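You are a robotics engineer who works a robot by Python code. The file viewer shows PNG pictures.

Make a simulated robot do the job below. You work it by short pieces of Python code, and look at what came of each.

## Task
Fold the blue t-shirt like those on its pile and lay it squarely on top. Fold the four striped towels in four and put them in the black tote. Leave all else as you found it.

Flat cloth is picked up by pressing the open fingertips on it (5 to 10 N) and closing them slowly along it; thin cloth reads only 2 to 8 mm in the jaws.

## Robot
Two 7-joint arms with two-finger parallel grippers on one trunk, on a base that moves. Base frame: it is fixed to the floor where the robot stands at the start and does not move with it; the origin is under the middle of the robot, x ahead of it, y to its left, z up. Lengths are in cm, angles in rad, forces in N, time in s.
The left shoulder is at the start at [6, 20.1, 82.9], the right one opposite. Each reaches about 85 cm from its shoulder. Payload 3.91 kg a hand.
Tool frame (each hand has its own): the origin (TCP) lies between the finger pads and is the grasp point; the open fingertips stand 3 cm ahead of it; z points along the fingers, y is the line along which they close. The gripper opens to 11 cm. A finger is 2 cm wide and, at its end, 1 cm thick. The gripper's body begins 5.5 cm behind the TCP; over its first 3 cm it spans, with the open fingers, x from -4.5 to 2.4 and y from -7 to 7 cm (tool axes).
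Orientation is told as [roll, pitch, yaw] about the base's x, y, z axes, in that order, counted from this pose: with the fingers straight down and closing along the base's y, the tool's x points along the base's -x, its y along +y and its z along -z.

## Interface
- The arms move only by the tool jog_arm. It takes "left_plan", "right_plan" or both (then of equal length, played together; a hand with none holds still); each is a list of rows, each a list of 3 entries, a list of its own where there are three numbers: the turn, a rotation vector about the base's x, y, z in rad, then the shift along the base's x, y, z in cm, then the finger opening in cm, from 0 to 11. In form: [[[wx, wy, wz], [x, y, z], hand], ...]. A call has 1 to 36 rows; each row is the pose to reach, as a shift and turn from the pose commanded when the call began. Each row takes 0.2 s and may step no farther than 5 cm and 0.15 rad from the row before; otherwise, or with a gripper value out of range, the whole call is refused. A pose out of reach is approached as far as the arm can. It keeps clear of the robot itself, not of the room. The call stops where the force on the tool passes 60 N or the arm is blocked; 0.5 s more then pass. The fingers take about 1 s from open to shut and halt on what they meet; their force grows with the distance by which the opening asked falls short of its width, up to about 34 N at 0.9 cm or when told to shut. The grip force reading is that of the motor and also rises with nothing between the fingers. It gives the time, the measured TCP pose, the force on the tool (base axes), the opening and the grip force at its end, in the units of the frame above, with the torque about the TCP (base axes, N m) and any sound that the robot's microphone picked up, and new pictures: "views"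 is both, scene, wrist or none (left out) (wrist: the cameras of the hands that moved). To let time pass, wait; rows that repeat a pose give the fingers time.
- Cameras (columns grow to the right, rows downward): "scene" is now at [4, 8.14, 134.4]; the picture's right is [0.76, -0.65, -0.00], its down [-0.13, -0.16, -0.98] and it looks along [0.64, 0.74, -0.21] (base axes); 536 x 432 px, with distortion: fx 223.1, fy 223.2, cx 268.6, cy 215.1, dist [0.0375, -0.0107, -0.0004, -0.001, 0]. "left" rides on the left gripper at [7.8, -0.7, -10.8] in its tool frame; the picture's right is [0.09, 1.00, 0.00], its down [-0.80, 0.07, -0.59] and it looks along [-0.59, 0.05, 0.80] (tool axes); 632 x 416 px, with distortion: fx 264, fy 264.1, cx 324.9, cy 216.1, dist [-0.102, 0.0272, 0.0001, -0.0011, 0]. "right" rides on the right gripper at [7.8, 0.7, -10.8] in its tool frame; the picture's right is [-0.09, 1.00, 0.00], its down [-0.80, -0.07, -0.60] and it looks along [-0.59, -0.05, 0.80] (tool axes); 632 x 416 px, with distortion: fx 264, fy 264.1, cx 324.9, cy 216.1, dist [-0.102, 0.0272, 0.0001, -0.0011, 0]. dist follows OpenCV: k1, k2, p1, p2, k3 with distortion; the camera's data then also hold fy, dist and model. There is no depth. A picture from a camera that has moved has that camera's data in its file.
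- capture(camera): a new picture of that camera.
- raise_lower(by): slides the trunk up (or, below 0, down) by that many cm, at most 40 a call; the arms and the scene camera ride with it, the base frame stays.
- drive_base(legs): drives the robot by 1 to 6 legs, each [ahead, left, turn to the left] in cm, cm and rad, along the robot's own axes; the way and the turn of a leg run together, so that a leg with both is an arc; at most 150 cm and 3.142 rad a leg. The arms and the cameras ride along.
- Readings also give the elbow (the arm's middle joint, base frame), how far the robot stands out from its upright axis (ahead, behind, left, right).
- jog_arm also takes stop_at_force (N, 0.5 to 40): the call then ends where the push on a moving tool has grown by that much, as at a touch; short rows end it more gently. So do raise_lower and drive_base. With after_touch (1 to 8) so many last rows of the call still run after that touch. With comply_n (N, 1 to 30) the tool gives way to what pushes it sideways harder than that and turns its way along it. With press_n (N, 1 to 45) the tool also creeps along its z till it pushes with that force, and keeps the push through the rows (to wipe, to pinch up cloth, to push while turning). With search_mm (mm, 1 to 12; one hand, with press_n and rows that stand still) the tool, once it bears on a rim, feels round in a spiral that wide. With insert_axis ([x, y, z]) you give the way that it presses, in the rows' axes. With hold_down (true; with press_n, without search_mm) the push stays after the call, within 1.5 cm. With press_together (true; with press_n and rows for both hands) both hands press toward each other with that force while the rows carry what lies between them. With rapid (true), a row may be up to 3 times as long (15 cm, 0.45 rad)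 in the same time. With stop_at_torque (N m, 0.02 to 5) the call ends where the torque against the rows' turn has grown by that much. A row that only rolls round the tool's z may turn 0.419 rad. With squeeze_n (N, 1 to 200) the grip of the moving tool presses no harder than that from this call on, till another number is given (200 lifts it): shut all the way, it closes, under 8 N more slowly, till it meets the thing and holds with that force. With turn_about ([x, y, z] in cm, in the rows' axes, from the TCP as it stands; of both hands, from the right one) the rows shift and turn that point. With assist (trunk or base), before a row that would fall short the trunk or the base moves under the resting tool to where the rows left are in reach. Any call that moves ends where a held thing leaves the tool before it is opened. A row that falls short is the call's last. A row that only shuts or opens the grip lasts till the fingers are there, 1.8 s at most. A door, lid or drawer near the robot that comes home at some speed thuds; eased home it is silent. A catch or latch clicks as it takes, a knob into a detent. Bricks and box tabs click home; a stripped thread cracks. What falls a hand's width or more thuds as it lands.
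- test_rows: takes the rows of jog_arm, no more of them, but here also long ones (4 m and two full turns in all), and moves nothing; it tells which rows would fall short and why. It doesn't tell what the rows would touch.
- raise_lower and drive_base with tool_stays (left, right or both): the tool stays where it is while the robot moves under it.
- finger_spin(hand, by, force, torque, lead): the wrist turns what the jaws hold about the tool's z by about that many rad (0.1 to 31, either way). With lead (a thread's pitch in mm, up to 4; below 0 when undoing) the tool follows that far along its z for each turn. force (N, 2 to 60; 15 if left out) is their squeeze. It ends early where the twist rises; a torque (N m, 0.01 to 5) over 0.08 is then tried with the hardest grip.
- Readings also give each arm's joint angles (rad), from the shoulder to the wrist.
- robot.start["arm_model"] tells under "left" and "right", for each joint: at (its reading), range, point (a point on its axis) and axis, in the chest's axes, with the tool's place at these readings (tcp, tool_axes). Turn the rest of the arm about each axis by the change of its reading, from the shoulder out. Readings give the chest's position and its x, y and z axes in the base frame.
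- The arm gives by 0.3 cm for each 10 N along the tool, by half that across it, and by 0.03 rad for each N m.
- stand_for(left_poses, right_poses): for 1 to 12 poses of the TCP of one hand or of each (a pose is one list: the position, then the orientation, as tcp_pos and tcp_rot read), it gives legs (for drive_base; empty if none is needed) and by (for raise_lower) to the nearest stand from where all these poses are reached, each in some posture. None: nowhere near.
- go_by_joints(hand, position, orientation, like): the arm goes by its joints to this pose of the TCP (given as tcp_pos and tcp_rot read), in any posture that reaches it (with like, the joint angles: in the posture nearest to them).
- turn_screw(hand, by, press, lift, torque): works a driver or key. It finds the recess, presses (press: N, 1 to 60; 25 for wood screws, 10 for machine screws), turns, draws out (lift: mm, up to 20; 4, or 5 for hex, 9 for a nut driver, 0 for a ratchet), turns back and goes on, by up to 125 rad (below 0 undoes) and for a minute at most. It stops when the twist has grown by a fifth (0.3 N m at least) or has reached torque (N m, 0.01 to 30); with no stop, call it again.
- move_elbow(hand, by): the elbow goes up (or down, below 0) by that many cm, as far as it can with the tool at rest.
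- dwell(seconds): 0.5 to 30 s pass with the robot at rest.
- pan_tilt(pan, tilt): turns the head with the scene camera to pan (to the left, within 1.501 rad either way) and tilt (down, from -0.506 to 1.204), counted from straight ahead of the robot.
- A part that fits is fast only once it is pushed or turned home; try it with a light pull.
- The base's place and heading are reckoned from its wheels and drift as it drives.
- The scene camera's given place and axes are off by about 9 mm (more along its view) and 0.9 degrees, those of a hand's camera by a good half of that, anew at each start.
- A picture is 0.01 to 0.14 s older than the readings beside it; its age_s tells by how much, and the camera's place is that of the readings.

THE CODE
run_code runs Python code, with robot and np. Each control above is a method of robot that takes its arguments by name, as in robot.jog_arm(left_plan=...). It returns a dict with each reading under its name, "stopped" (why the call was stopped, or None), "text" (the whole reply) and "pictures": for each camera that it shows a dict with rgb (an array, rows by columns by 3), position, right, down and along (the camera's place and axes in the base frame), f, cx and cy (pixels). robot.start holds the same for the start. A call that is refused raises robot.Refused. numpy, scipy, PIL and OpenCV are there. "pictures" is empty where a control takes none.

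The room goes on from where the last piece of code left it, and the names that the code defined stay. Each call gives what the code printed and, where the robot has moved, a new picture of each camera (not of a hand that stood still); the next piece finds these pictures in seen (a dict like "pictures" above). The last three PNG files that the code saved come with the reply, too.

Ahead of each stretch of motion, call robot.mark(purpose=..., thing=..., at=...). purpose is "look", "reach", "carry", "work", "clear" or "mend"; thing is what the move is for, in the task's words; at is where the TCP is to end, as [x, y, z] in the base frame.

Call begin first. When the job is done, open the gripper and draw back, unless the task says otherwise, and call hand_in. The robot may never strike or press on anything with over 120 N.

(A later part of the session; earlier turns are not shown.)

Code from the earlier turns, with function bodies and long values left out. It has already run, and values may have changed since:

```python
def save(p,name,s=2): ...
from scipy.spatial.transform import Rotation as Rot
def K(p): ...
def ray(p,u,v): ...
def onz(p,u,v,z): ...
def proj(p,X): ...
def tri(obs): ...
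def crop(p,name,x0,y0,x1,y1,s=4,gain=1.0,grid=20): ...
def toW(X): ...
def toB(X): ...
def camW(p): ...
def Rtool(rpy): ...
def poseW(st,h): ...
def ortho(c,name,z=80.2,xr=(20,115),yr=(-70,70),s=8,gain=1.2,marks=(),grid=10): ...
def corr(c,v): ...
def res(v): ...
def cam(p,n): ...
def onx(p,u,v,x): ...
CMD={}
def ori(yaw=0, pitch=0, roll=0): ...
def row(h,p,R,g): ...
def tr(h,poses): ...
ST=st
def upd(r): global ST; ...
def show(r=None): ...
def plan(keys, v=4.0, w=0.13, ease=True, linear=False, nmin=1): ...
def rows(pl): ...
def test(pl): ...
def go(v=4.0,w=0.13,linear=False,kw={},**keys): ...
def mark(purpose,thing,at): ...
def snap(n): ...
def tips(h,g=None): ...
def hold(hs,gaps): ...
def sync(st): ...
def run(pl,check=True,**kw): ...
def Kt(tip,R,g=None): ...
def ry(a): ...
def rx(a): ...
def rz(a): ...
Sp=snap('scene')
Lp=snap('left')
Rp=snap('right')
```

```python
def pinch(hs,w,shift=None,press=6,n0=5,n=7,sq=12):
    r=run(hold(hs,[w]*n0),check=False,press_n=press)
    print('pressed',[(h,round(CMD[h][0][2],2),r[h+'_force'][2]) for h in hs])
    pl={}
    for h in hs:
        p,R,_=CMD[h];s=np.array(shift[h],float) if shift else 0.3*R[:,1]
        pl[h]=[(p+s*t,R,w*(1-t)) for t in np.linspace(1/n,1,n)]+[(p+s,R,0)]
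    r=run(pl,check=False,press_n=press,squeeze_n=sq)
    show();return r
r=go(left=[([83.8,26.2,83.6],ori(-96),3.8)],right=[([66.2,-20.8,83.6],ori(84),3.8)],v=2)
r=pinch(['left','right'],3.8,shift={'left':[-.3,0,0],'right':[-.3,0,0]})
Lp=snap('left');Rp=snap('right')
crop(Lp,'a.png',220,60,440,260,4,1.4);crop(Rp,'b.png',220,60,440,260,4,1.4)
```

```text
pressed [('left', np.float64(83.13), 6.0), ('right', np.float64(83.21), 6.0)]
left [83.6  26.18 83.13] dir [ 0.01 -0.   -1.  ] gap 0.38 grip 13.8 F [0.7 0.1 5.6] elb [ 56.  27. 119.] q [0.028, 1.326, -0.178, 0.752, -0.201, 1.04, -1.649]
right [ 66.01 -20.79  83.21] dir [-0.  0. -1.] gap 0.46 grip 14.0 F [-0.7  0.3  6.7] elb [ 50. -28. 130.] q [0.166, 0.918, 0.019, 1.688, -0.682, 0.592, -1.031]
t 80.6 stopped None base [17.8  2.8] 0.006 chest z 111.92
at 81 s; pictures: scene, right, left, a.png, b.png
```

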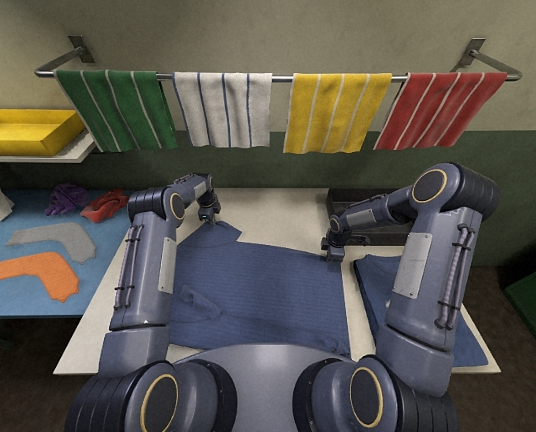

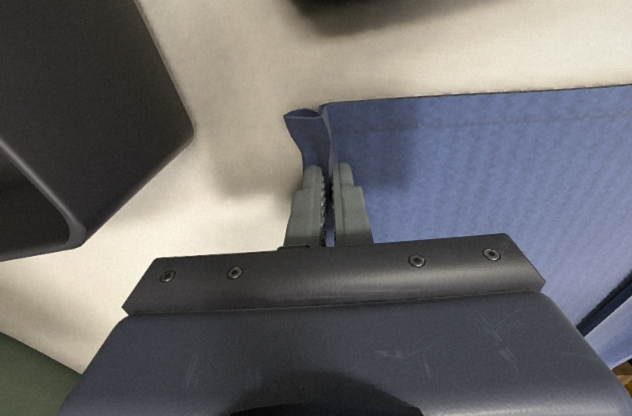

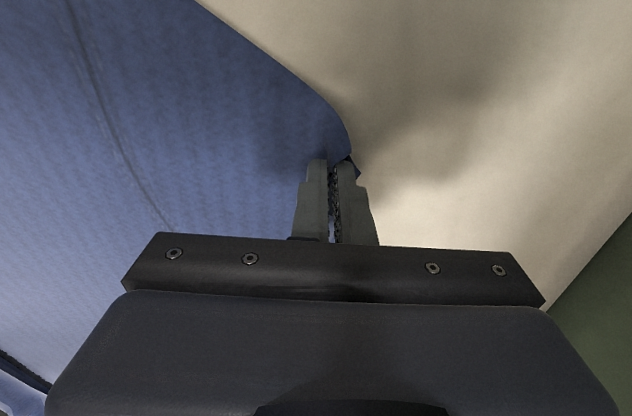

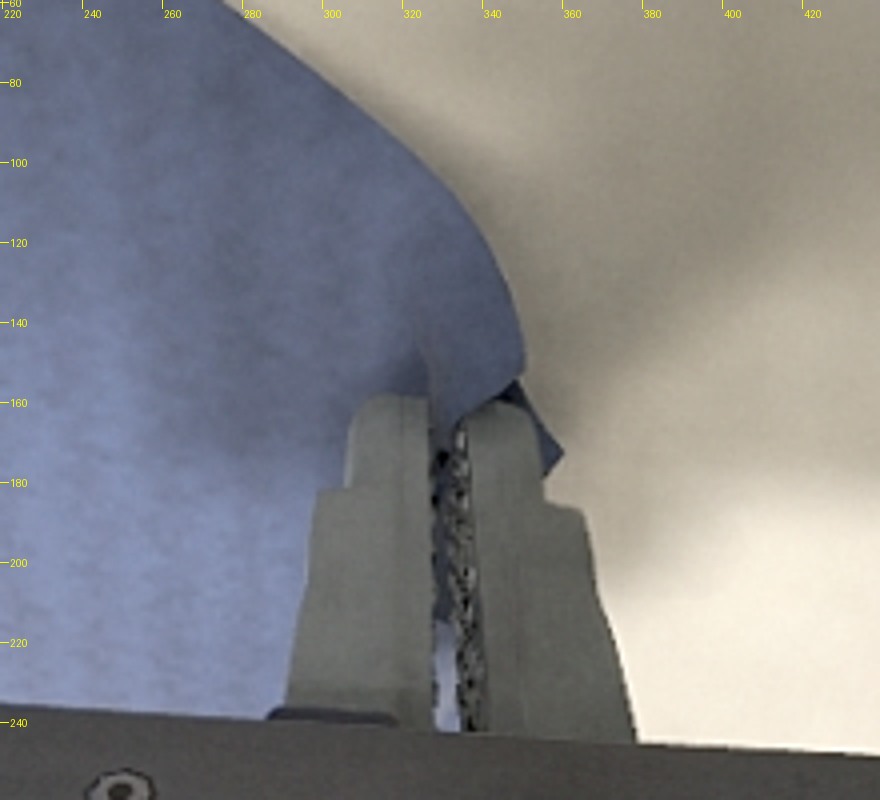

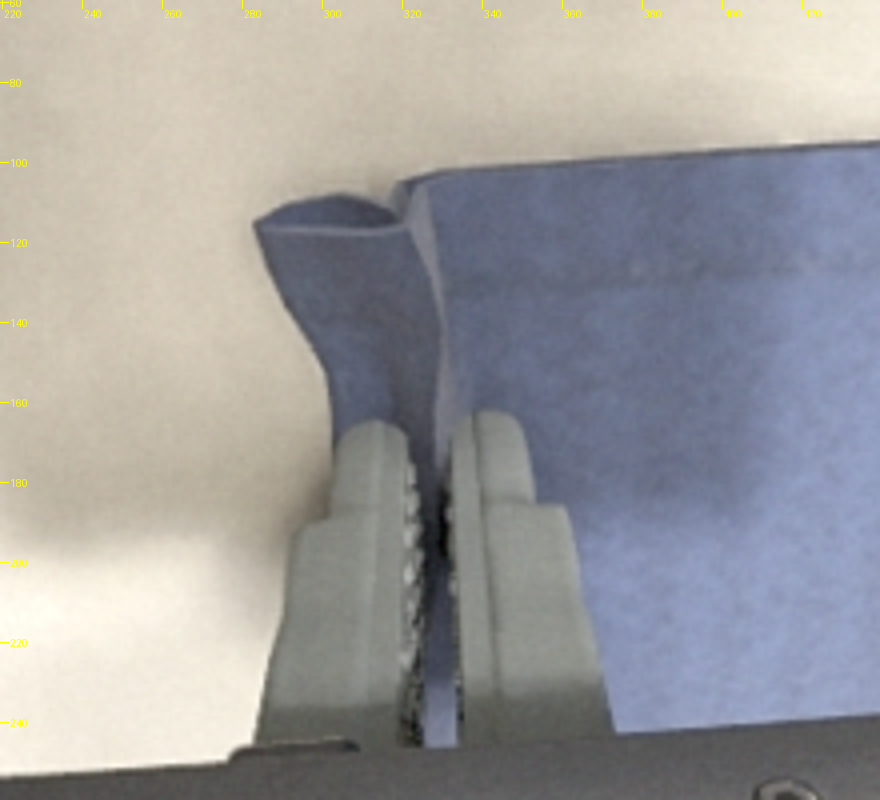

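```python
n_=np.array([.995,-.104,0]);e_=np.array([.104,.995,0]);zz=np.array([0,0,1.])
def tilt(axis,a): return Rot.from_rotvec(np.array(axis,float)*np.radians(a)).as_matrix()
FL=np.array([83.6,26.2,80.3])-18*n_;FR=np.array([66.0,-20.8,80.3])-5.65*n_
def arcs(tl_end):
    L=[];Rr_=[]
    for (a,b),(c,d),t in zip([(17.3,3.5),(14.2,9),(8,14),(0,16),(-7.5,13),(-12.5,7.5),(-15.6,2.3)],[(5.7,1.4),(4.9,3),(3,4.7),(0.3,5.5),(-1.8,5),(-3.1,3.9),(-3.7,2.5)],[.12,.3,.5,.68,.82,.93,1]):
        L.append(Kt(FL+a*n_+b*zz,tilt(e_,-tl_end*t)@ori(-96),0));Rr_.append(Kt(FR+c*n_+d*zz,tilt(e_,-45*t)@ori(84),0))
    return L,Rr_
for te in(45,35,25):
    L,Rr_=arcs(te);print(te,test(plan(dict(left=L,right=Rr_),2.2,.1)))
```

```text
45 every row is in reach
35 every row is in reach
25 every row is in reach
at 81 s; pictures: scene
```

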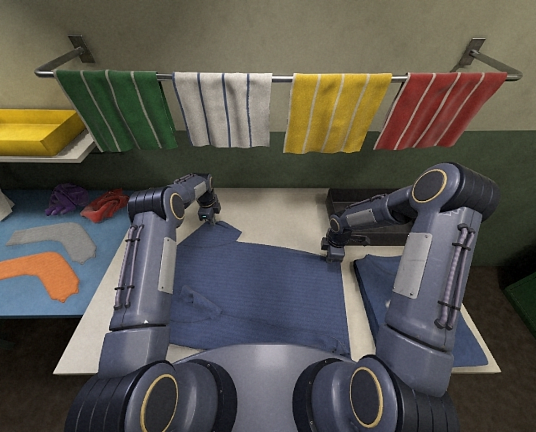

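```python
L,Rr_=arcs(42)
mark('work','blue t-shirt: fold the far side in',L[-1][0])
r=go(left=L,right=Rr_,v=2.2,w=0.1)
show()
Sp=snap('scene');Lp=snap('left');Rp=snap('right')
_=ortho(Sp,'a.png',80.6)
crop(Lp,'b.png',100,0,560,260,3,1.3);crop(Rp,'c.png',100,0,560,260,3,1.3)
```

```text
left [48.06 29.94 84.57] dir [ 0.66 -0.07 -0.75] gap 0.35 grip 13.2 F [ 0.5 -0.5  0.4] elb [ 52.  35. 125.] q [0.236, 1.052, -0.559, 2.583, -0.525, -1.326, -1.773]
right [ 54.5  -19.53  84.74] dir [ 0.7  -0.08 -0.71] gap 0.43 grip 12.8 F [0.2 0.  0.4] elb [ 51.   1. 122.] q [-0.634, 1.471, -0.841, 2.498, -0.054, -1.248, -0.845]
t 85.7 stopped None base [17.8  2.8] 0.006 chest z 111.93
at 86 s; pictures: scene, right, left, a.png, b.png, c.png
```

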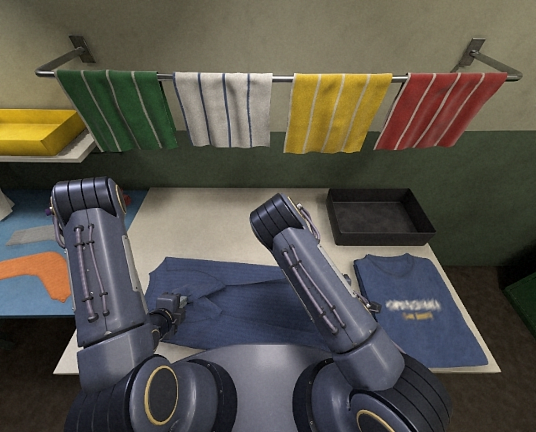

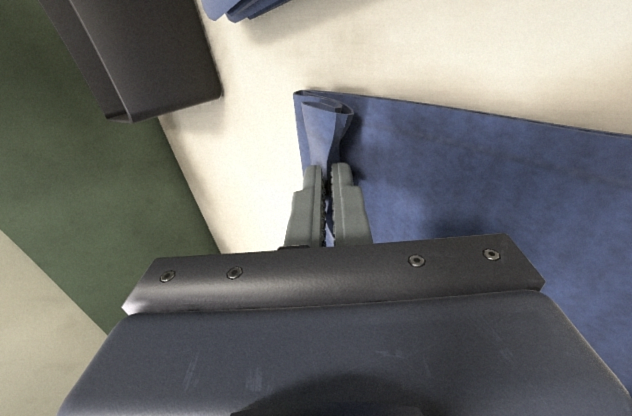

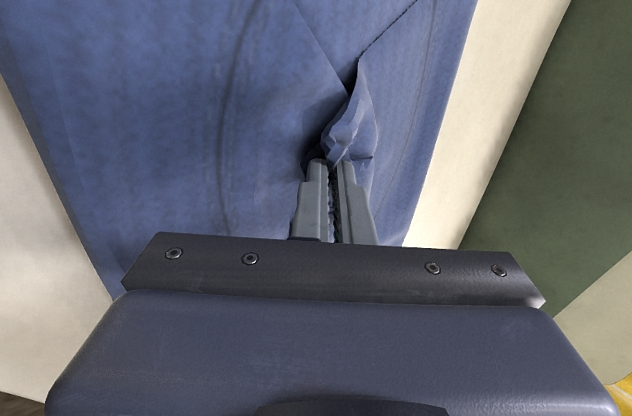

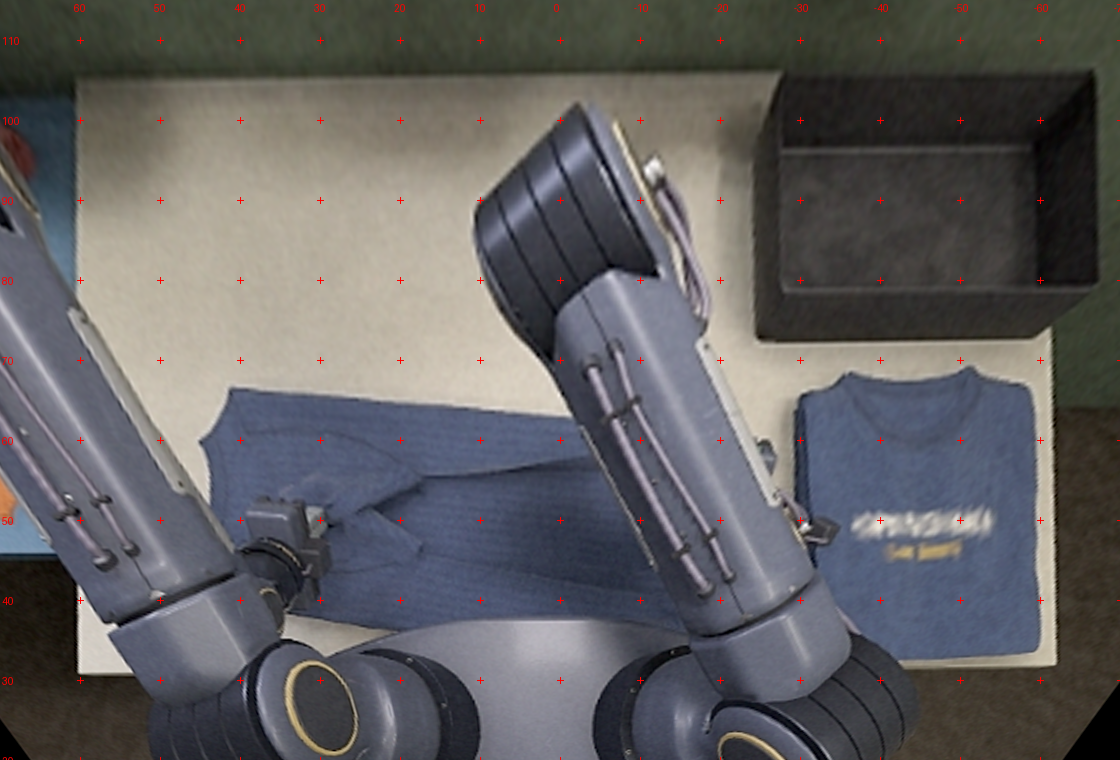

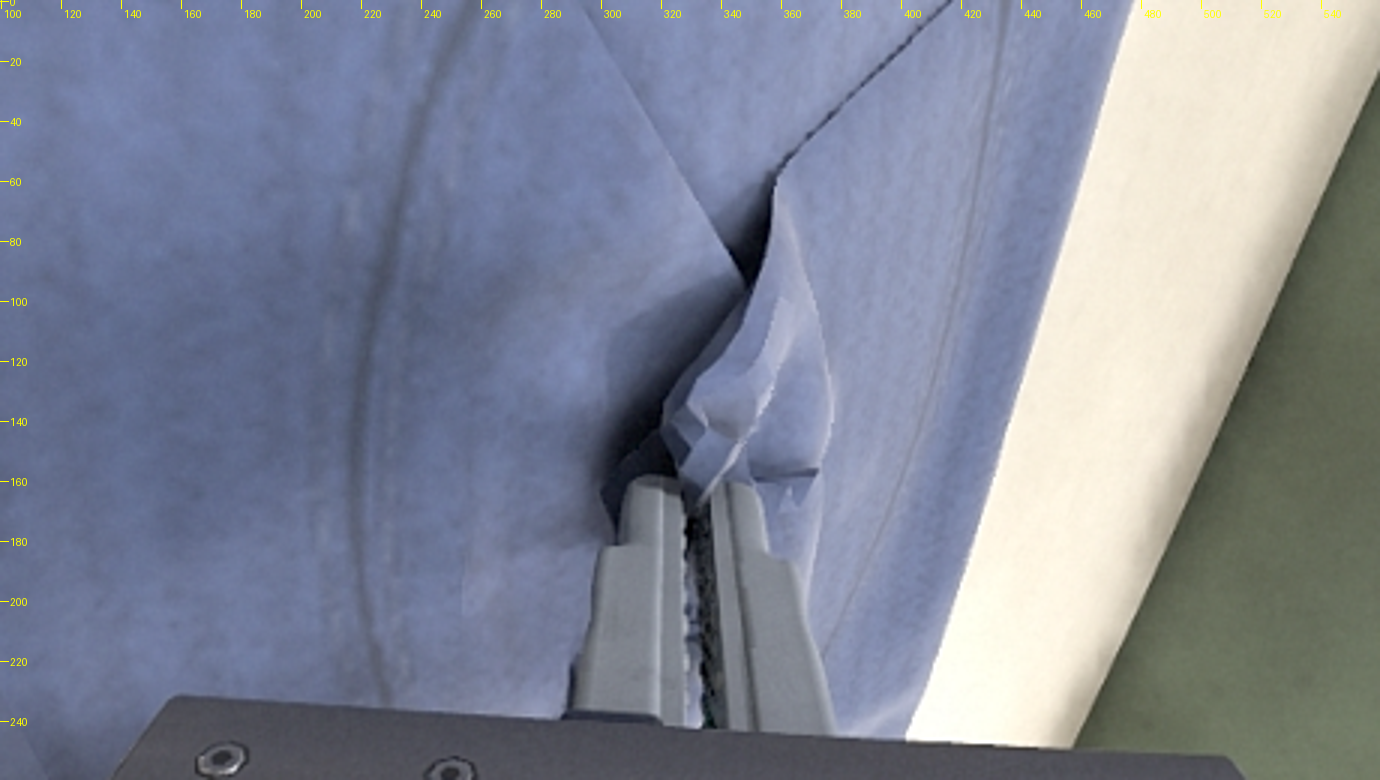

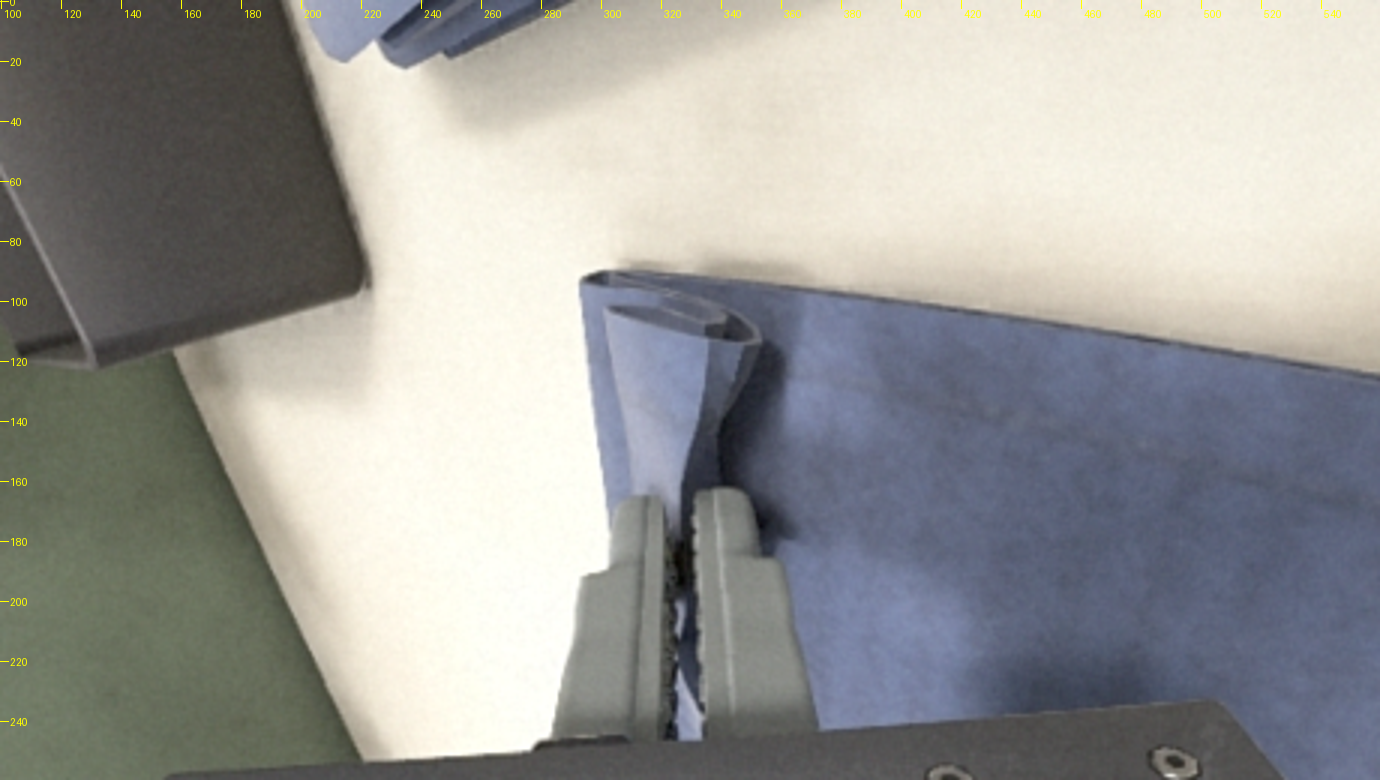

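```python
def tipof(h): return CMD[h][0]+3*CMD[h][1][:,2]
tl_,tr_=tipof('left'),tipof('right');RL_,RR_=CMD['left'][1],CMD['right'][1]
mark('clear','blue t-shirt: let go of the far flap',[54,-15,96])
r=go(left=[Kt(tl_+[0,0,1.0],RL_,3.5),Kt(tl_+[-2,0,1.5],tilt(e_,-30)@ori(-96),4),Kt(tl_+[-3,0,5],tilt(e_,-18)@ori(-96),4.5),([52,34,100],ori(-80),4.5)],
     right=[Kt(tr_+[-.3,0,.6],RR_,3.5),Kt(tr_+[-3.5,0.3,.6],tilt(e_,-33)@ori(84),3.5),Kt(tr_+[-5,0.5,4],tilt(e_,-20)@ori(84),4),([54,-17,98],ori(60),4.5)],v=2.6,w=0.12)
show()
Sp=snap('scene');Lp=snap('left');Rp=snap('right')
_=ortho(Sp,'a.png',80.6)
_=ortho(Rp,'b.png',80.8,(25,75),(-35,45),14)
_=ortho(Lp,'c.png',80.8,(25,75),(-25,55),14)
```

```text
left [51.99 33.94 99.98] dir [-0. -0. -1.] gap 4.47 grip 0.0 F [-0.  -0.1 -0.1] elb [ 31.  32. 144.] q [-0.332, 0.244, -0.648, 2.126, -0.278, 0.74, -1.499]
right [ 54.   -17.    97.98] dir [ 0.01 -0.01 -1.  ] gap 4.38 grip 0.0 F [-0.2  0.1  0. ] elb [ 35. -24. 143.] q [-0.298, 0.377, -0.258, 2.154, -0.422, 0.681, -0.653]
t 88.7 stopped None base [17.8  2.8] 0.006 chest z 111.93
at 89 s; pictures: scene, right, left, a.png, b.png, c.png
```

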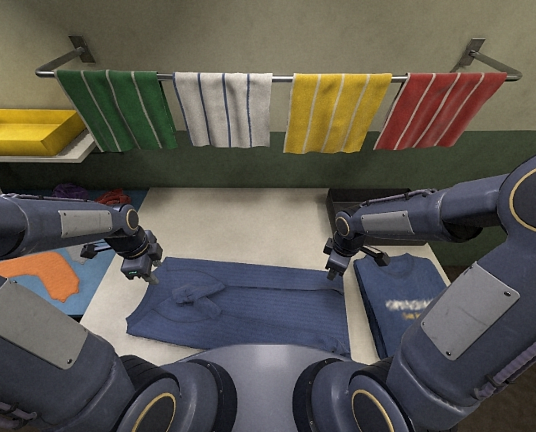

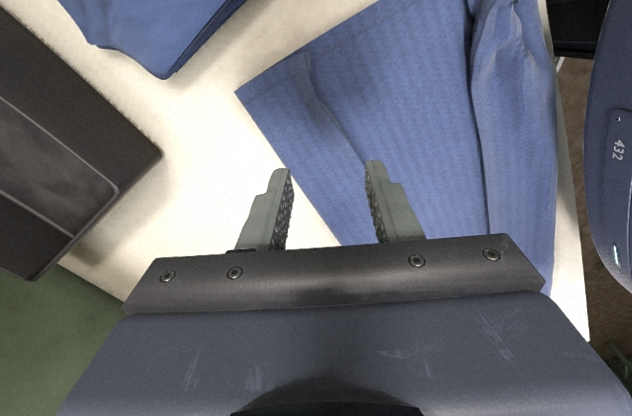

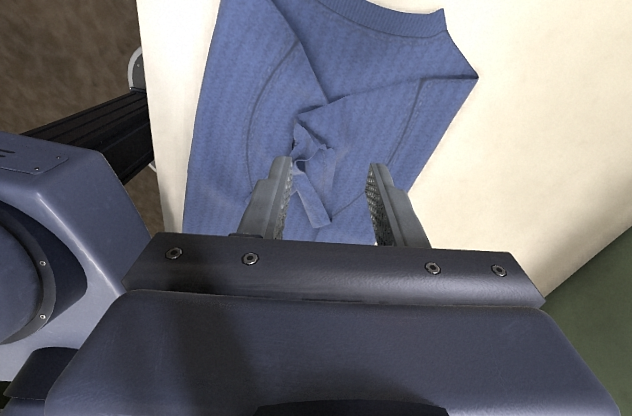

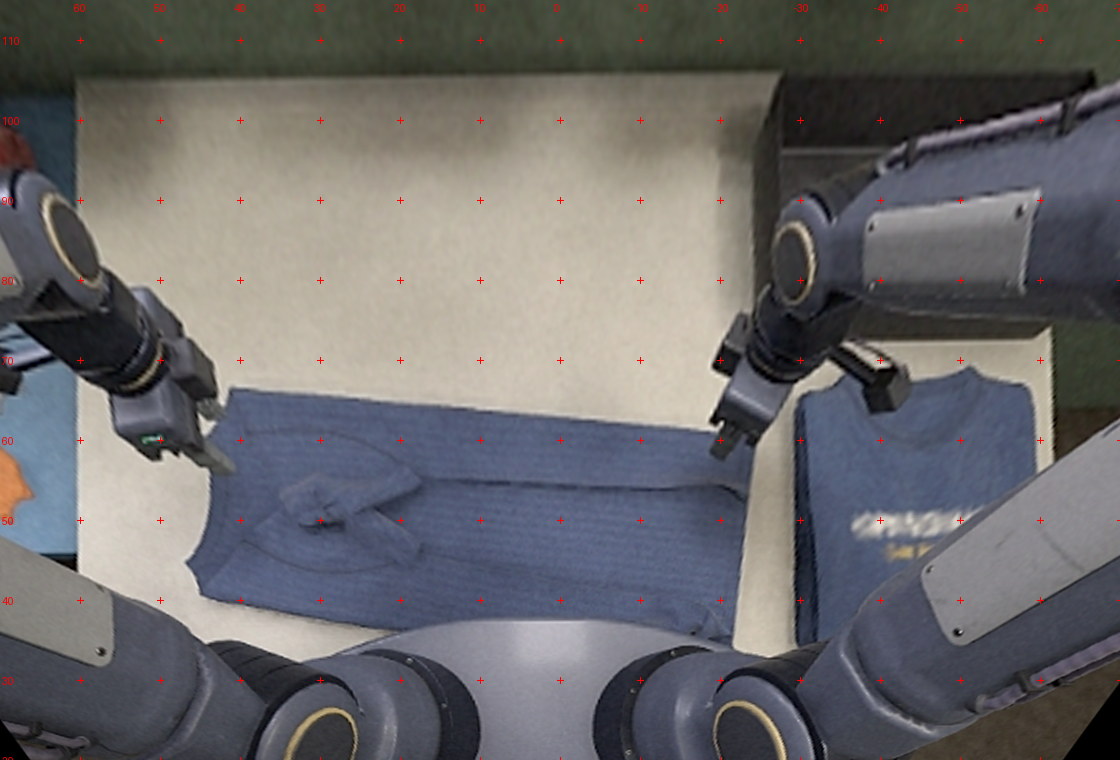

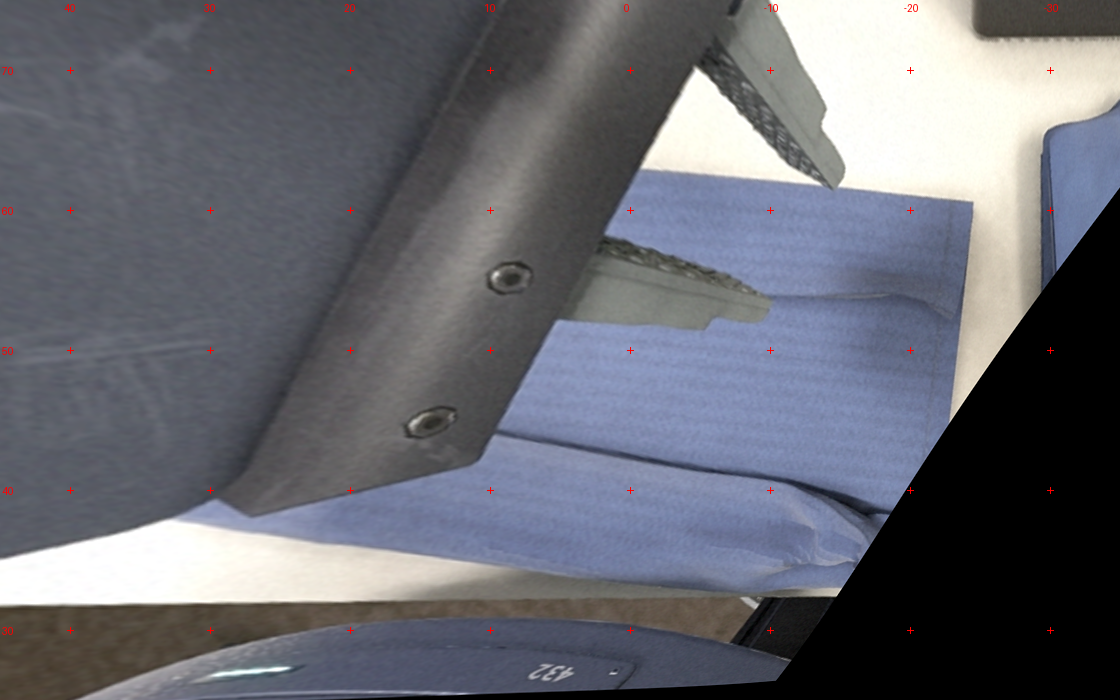

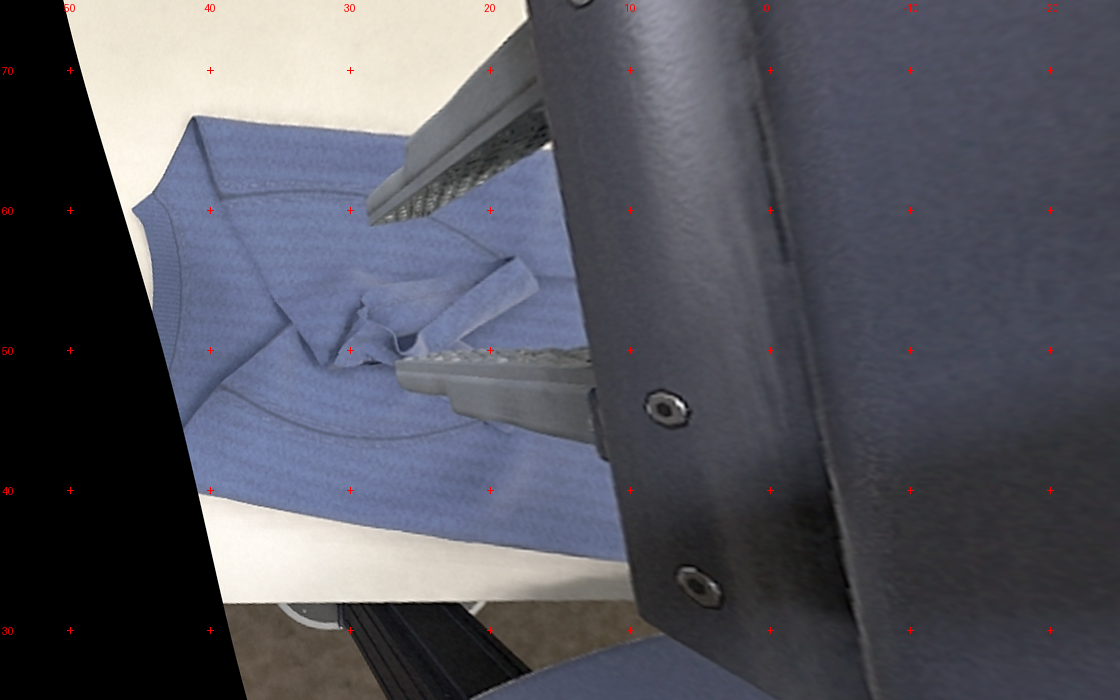

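```python
crop(Lp,'a.png',260,80,380,240,7,1.2);crop(Sp,'b.png',155,265,245,330,11,1.3);crop(Rp,'c.png',450,0,570,120,8,1.2)
```

```text
at 89 s; pictures: a.png, b.png, c.png
```

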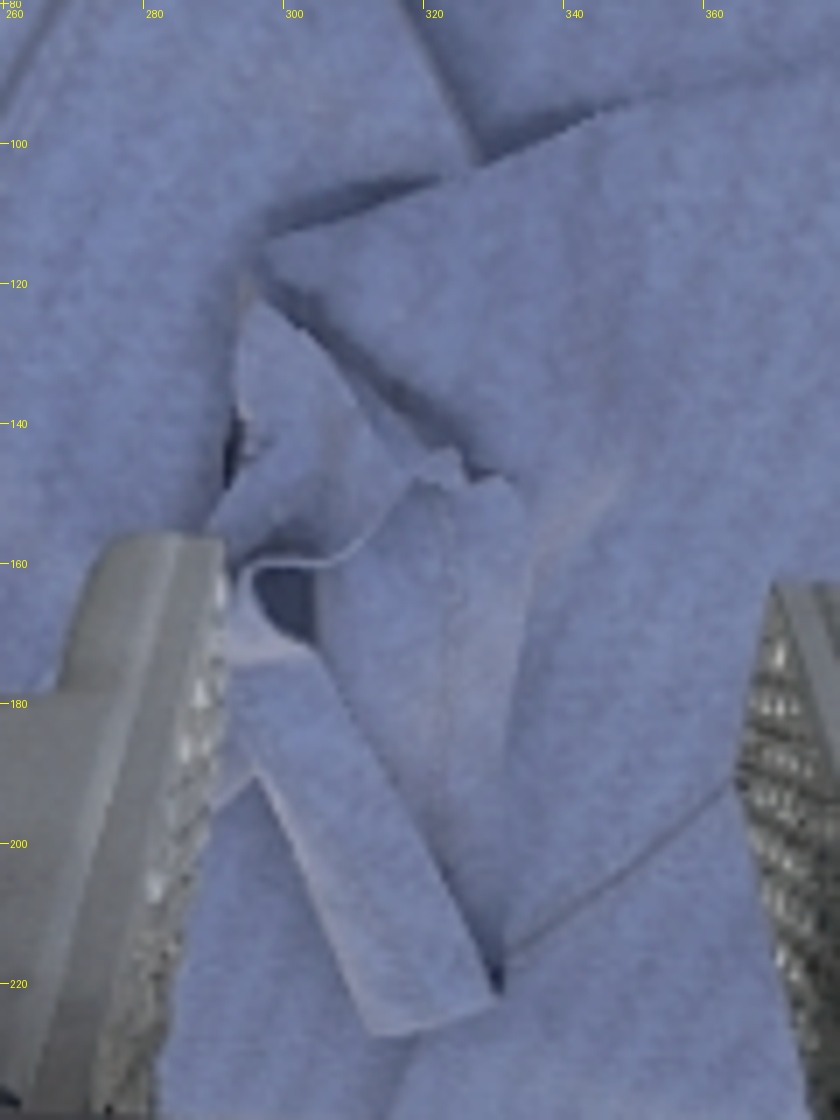

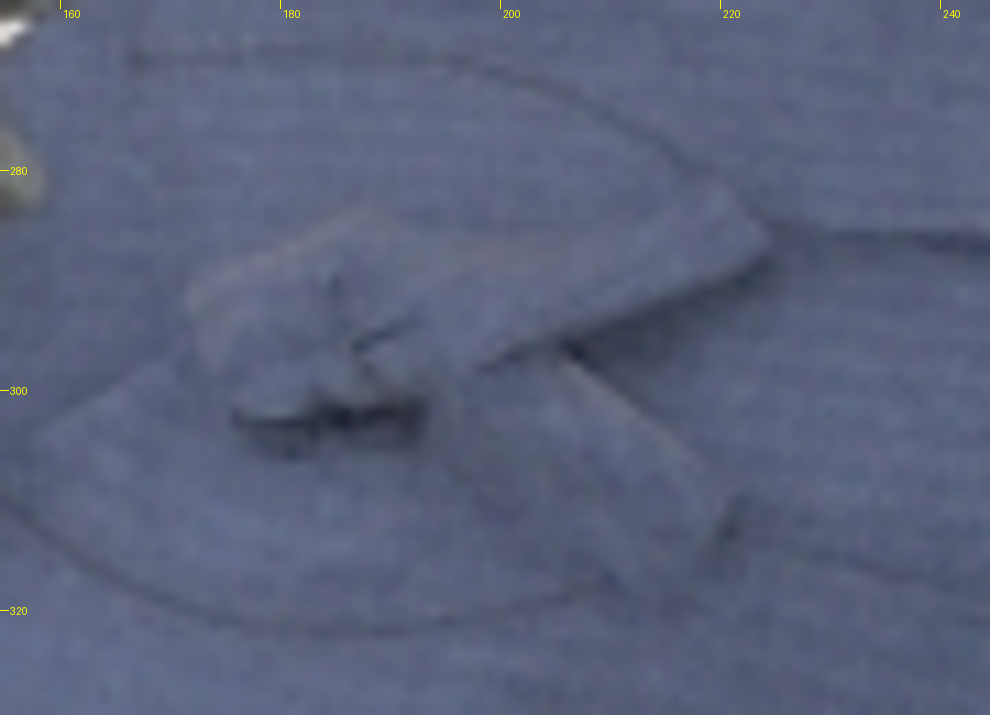

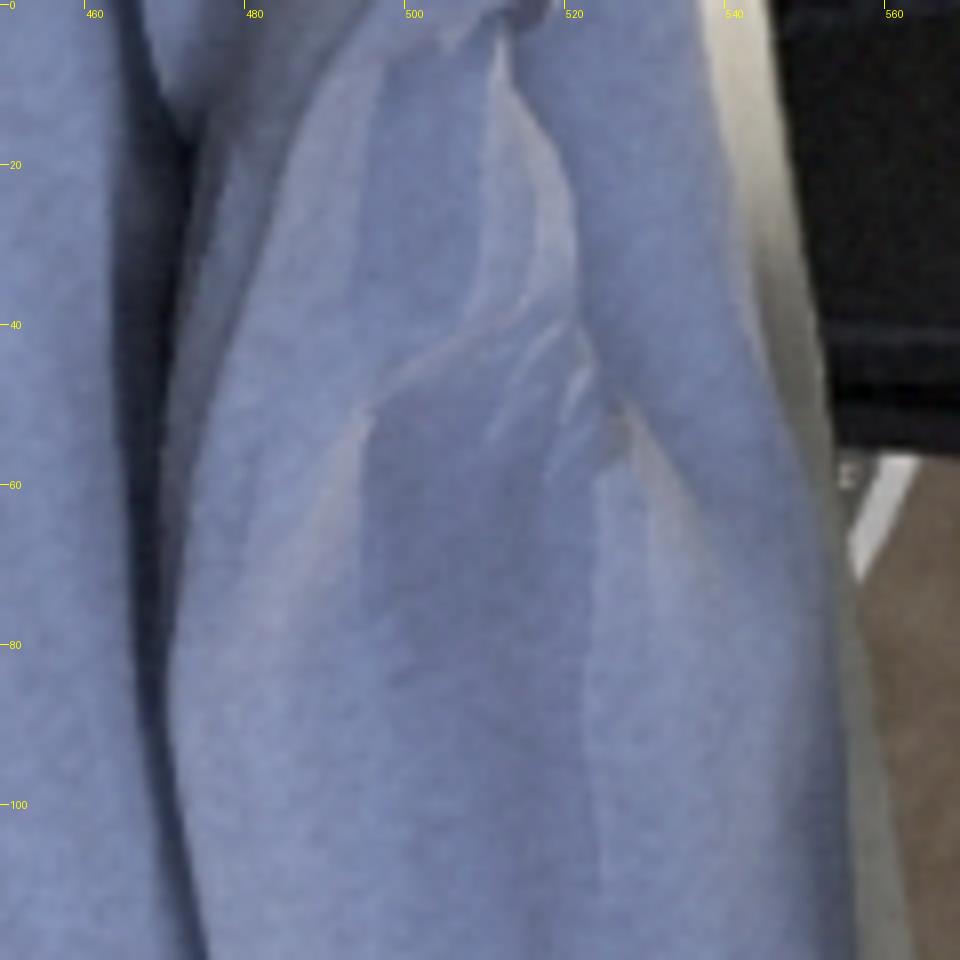

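```python
for n,o in dict(a=[(Lp,296,116),(Sp,175.5,301.5)],b=[(Lp,312,227),(Sp,224.5,287)],c=[(Lp,298,165),(Sp,187,296.5)],d=[(Lp,325,148),(Sp,185,290)],sh=[(Lp,479,77),(Sp,166,257)]).items():
    X,e=tri(o);print(n,X.round(1),np.round(e,2))
print(ST['text'])
```

```text
a [49.  32.2 82.2] [0.17 0.17]
b [54.2 17.2 81.6] [0.07 0.07]
c [50.1 28.  84.7] [0.18 0.18]
d [52.7 29.8 82.9] [0.03 0.03]
sh [66.9 41.3 80.1] [0.24 0.24]
time: 88.7
left_tcp_pos: [-1.25, 133.15, 99.98]
left_tcp_rot: [-0.005, -0.003, -1.035]
left_force: [0.0, -0.1, -0.1]
left_wrist_torque: [0.0, -0.01, -0.01]
left_finger_gap: 4.47
left_grip_force: 0.0
left_joint angles: [-0.332, 0.244, -0.648, 2.126, -0.278, 0.74, -1.499]
left_elbow: [-20.1, 123.8, 143.7]
right_tcp_pos: [18.81, 86.29, 97.98]
right_tcp_rot: [-0.007, 0.002, 1.415]
right_force: [-0.2, 0.0, 0.0]
right_wrist_torque: [0.0, -0.03, -0.01]
right_finger_gap: 4.38
right_grip_force: 0.0
right_joint angles: [-0.298, 0.377, -0.258, 2.154, -0.422, 0.681, -0.653]
right_elbow: [4.1, 72.8, 142.7]
left joints allow a turn about the tool's z of: [1.571, -5.76]
right joints allow a turn about the tool's z of: [5.061, -2.618]
trunk travel left (down, up): [-56.3, 2.7]
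robot x, y, heading: [-22.09, 91.83, 0.371]
stands out: [42.0, 29.0, 41.0, 34.0]
chest position: [-22.33, 92.03, 111.93]
chest axes: [[0.9327, 0.3606, -0.0015], [-0.3606, 0.9327, -0.0002], [0.0013, 0.0007, 1.0]]
head pan, tilt: [-0.002, 0.852]
at 89 s; pictures: none, as the robot has not moved
```

```python
print('legs',toW([20.1,40.9,0]),toW([-25.7,154.7,0]))
A0=np.array([51.0,28.6,0]);B0=np.array([48.4,-2.5,0])
mark('reach','blue t-shirt: lay the fingertips on it to turn it',[51,28.6,84.3])
r=upd(robot.drive_base(legs=[[-10,9,-0.006]]))
show()
r=go(left=[([49.5,31,92],ori(-135),1.5),(A0+[0,0,88.5],ori(-150),1.5),(A0+[0,0,84.7],ori(-150),1.5)],right=[([47.5,-4,91],ori(8),8),(B0+[0,0,87],ori(-6),8),(B0+[0,0,83.7],ori(-6),8)],v=3.5,w=0.14)
r=run(hold(['left','right'],[(1.5,8)]*6),check=False,press_n=4)
show()
Sp=snap('scene');_=ortho(Sp,'a.png',80.6,marks=tips('left')+tips('right'))
```

```text
legs [ 39.00405252 -59.85552595   0.        ] [36.84201397 62.79603576  0.        ]
left [42.34 42.7  99.97] dir [-0. -0. -1.] gap 4.47 grip 0.0 F [ 0.2 -0.2  0.1] elb [ 21.  41. 144.] q [-0.332, 0.243, -0.648, 2.128, -0.279, 0.737, -1.501]
right [44.2  -8.24 97.98] dir [ 0. -0. -1.] gap 4.38 grip 0.0 F [-0.1 -0.1  0.1] elb [ 26. -16. 143.] q [-0.295, 0.379, -0.257, 2.15, -0.417, 0.684, -0.66]
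t 90.5 stopped None base [ 7.5 12. ] 0.005 chest z 111.93
left [50.97 28.64 84.41] dir [ 0.  0. -1.] gap 1.48 grip 0.0 F [0.3 0.1 1.9] elb [ 40.  34. 134.] q [-0.211, 0.899, -0.237, 1.901, -0.422, 0.408, -2.169]
right [48.34 -2.51 83.27] dir [ 0.  0. -1.] gap 7.97 grip 0.4 F [ 0.2 -0.6  3.8] elb [ 39.  -4. 134.] q [-0.408, 0.969, -0.405, 1.981, -0.052, 0.284, 0.314]
t 94.8 stopped None base [ 7.5 12. ] 0.005 chest z 111.96
at 95 s; pictures: scene, right, left, a.png
```

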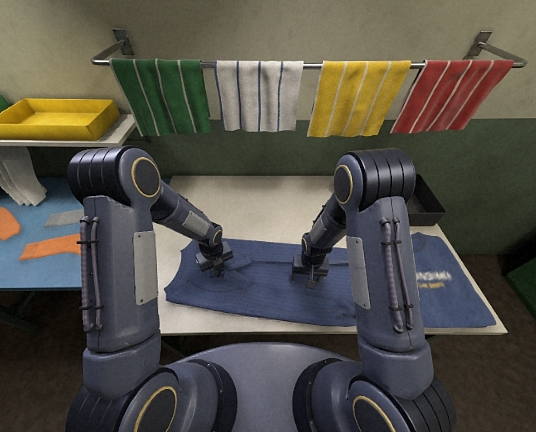

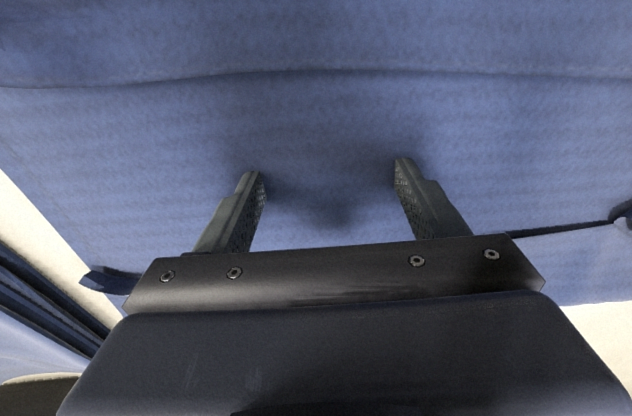

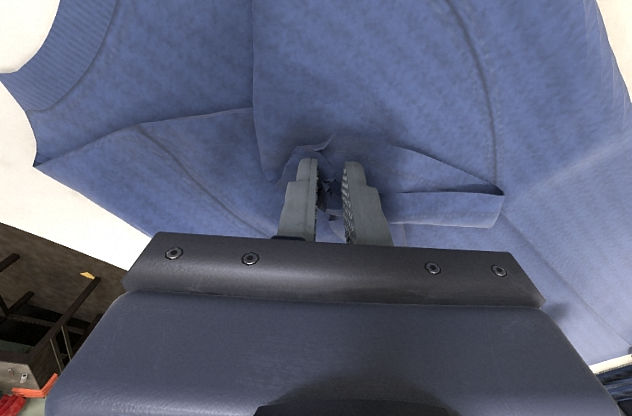

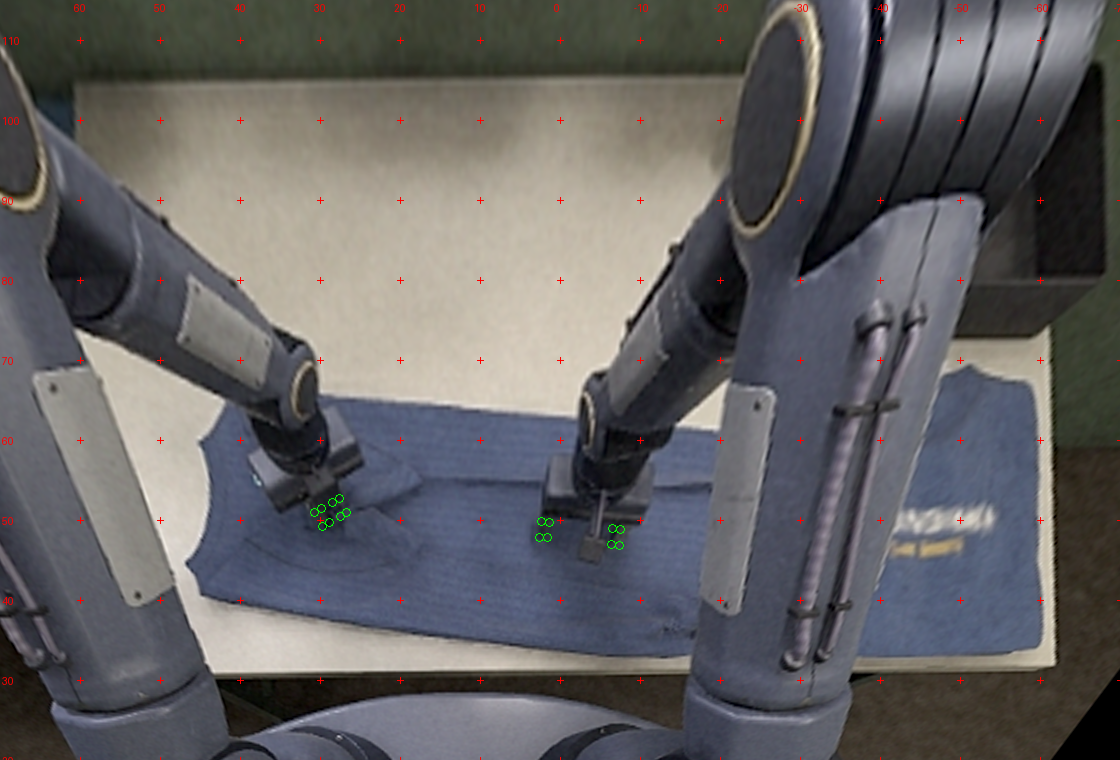

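```python
C0=np.array([49.5,11.5,0]);C1=np.array([57.9,15.,0])
H0={h:(CMD[h][0].copy(),CMD[h][1].copy(),CMD[h][2]) for h in('left','right')}
def turnrows(ts):
    pl={}
    for h in H0:
        pl[h]=[]
        for t in ts:
            f=1-(1-t)**2;C=C0+(C1-C0)*f;Rz=rz(96*t)
            p=C+Rz@(H0[h][0]-C0);p[2]=CMD[h][0][2]
            pl[h].append((p,Rz@H0[h][1],H0[h][2]))
    return pl
print(test(turnrows(np.linspace(0.03,1,30))))
mark('work','blue t-shirt: turn it, collar to the table edge',[41,15,84.3])
r=run(turnrows(np.r_[0.01,np.linspace(0.04,0.47,13)]),press_n=4)
show()
Sp=snap('scene');_=ortho(Sp,'a.png',80.6,marks=tips('left')+tips('right'))
```

```text
every row is in reach
left [44.46 27.18 83.97] dir [ 0.  0. -1.] gap 1.48 grip 0.3 F [1.5 0.7 4.7] elb [ 38.  29. 135.] q [-0.431, 0.916, -0.421, 2.124, -0.101, 0.197, -1.571]
right [64.75  3.3  83.27] dir [-0.01 -0.   -1.  ] gap 7.97 grip 0.0 F [-1.2 -0.7  3.3] elb [ 44.  -5. 126.] q [-0.244, 1.203, -0.152, 1.246, -0.29, 0.785, -0.283]
t 98.3 stopped None base [ 7.5 12. ] 0.005 chest z 111.95
at 98 s; pictures: scene, right, left, a.png
```

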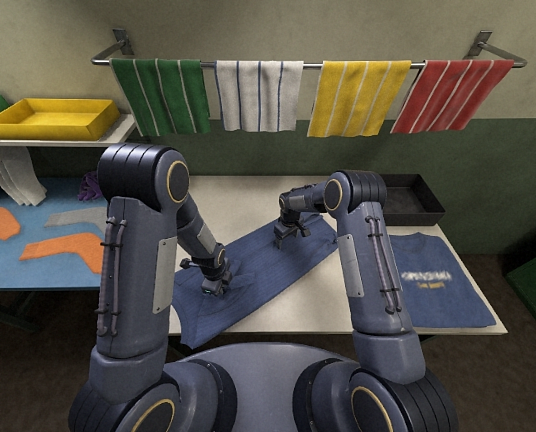

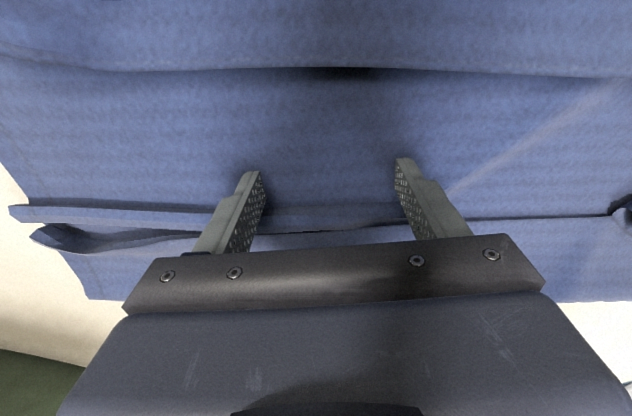

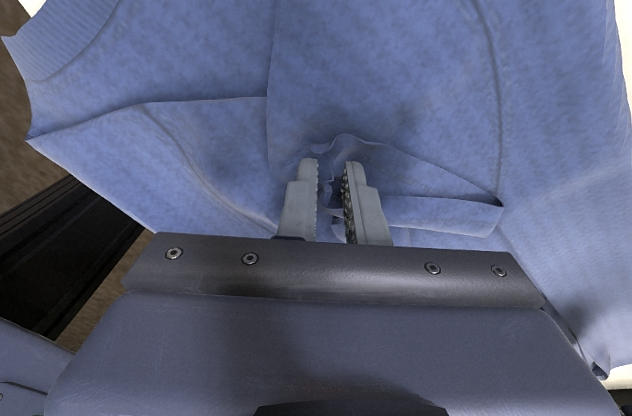

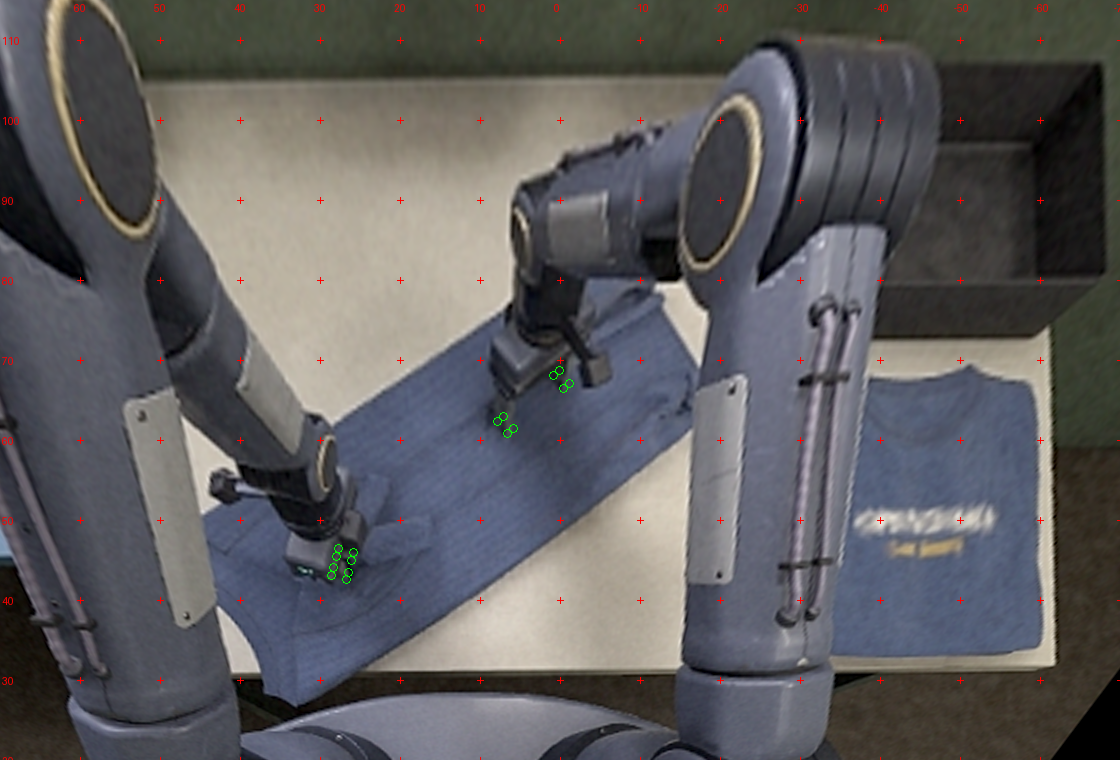

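```python
Rp=snap('right');Lp=snap('left')
_=ortho(Rp,'a.png',80.8,(45,95),(-25,35),16,marks=tips('right'),grid=5)
crop(Rp,'b.png',0,160,280,320,4,1.3)
crop(Sp,'c.png',240,200,350,290,10,1.3)
```

```text
at 99 s; pictures: a.png, b.png, c.png
```

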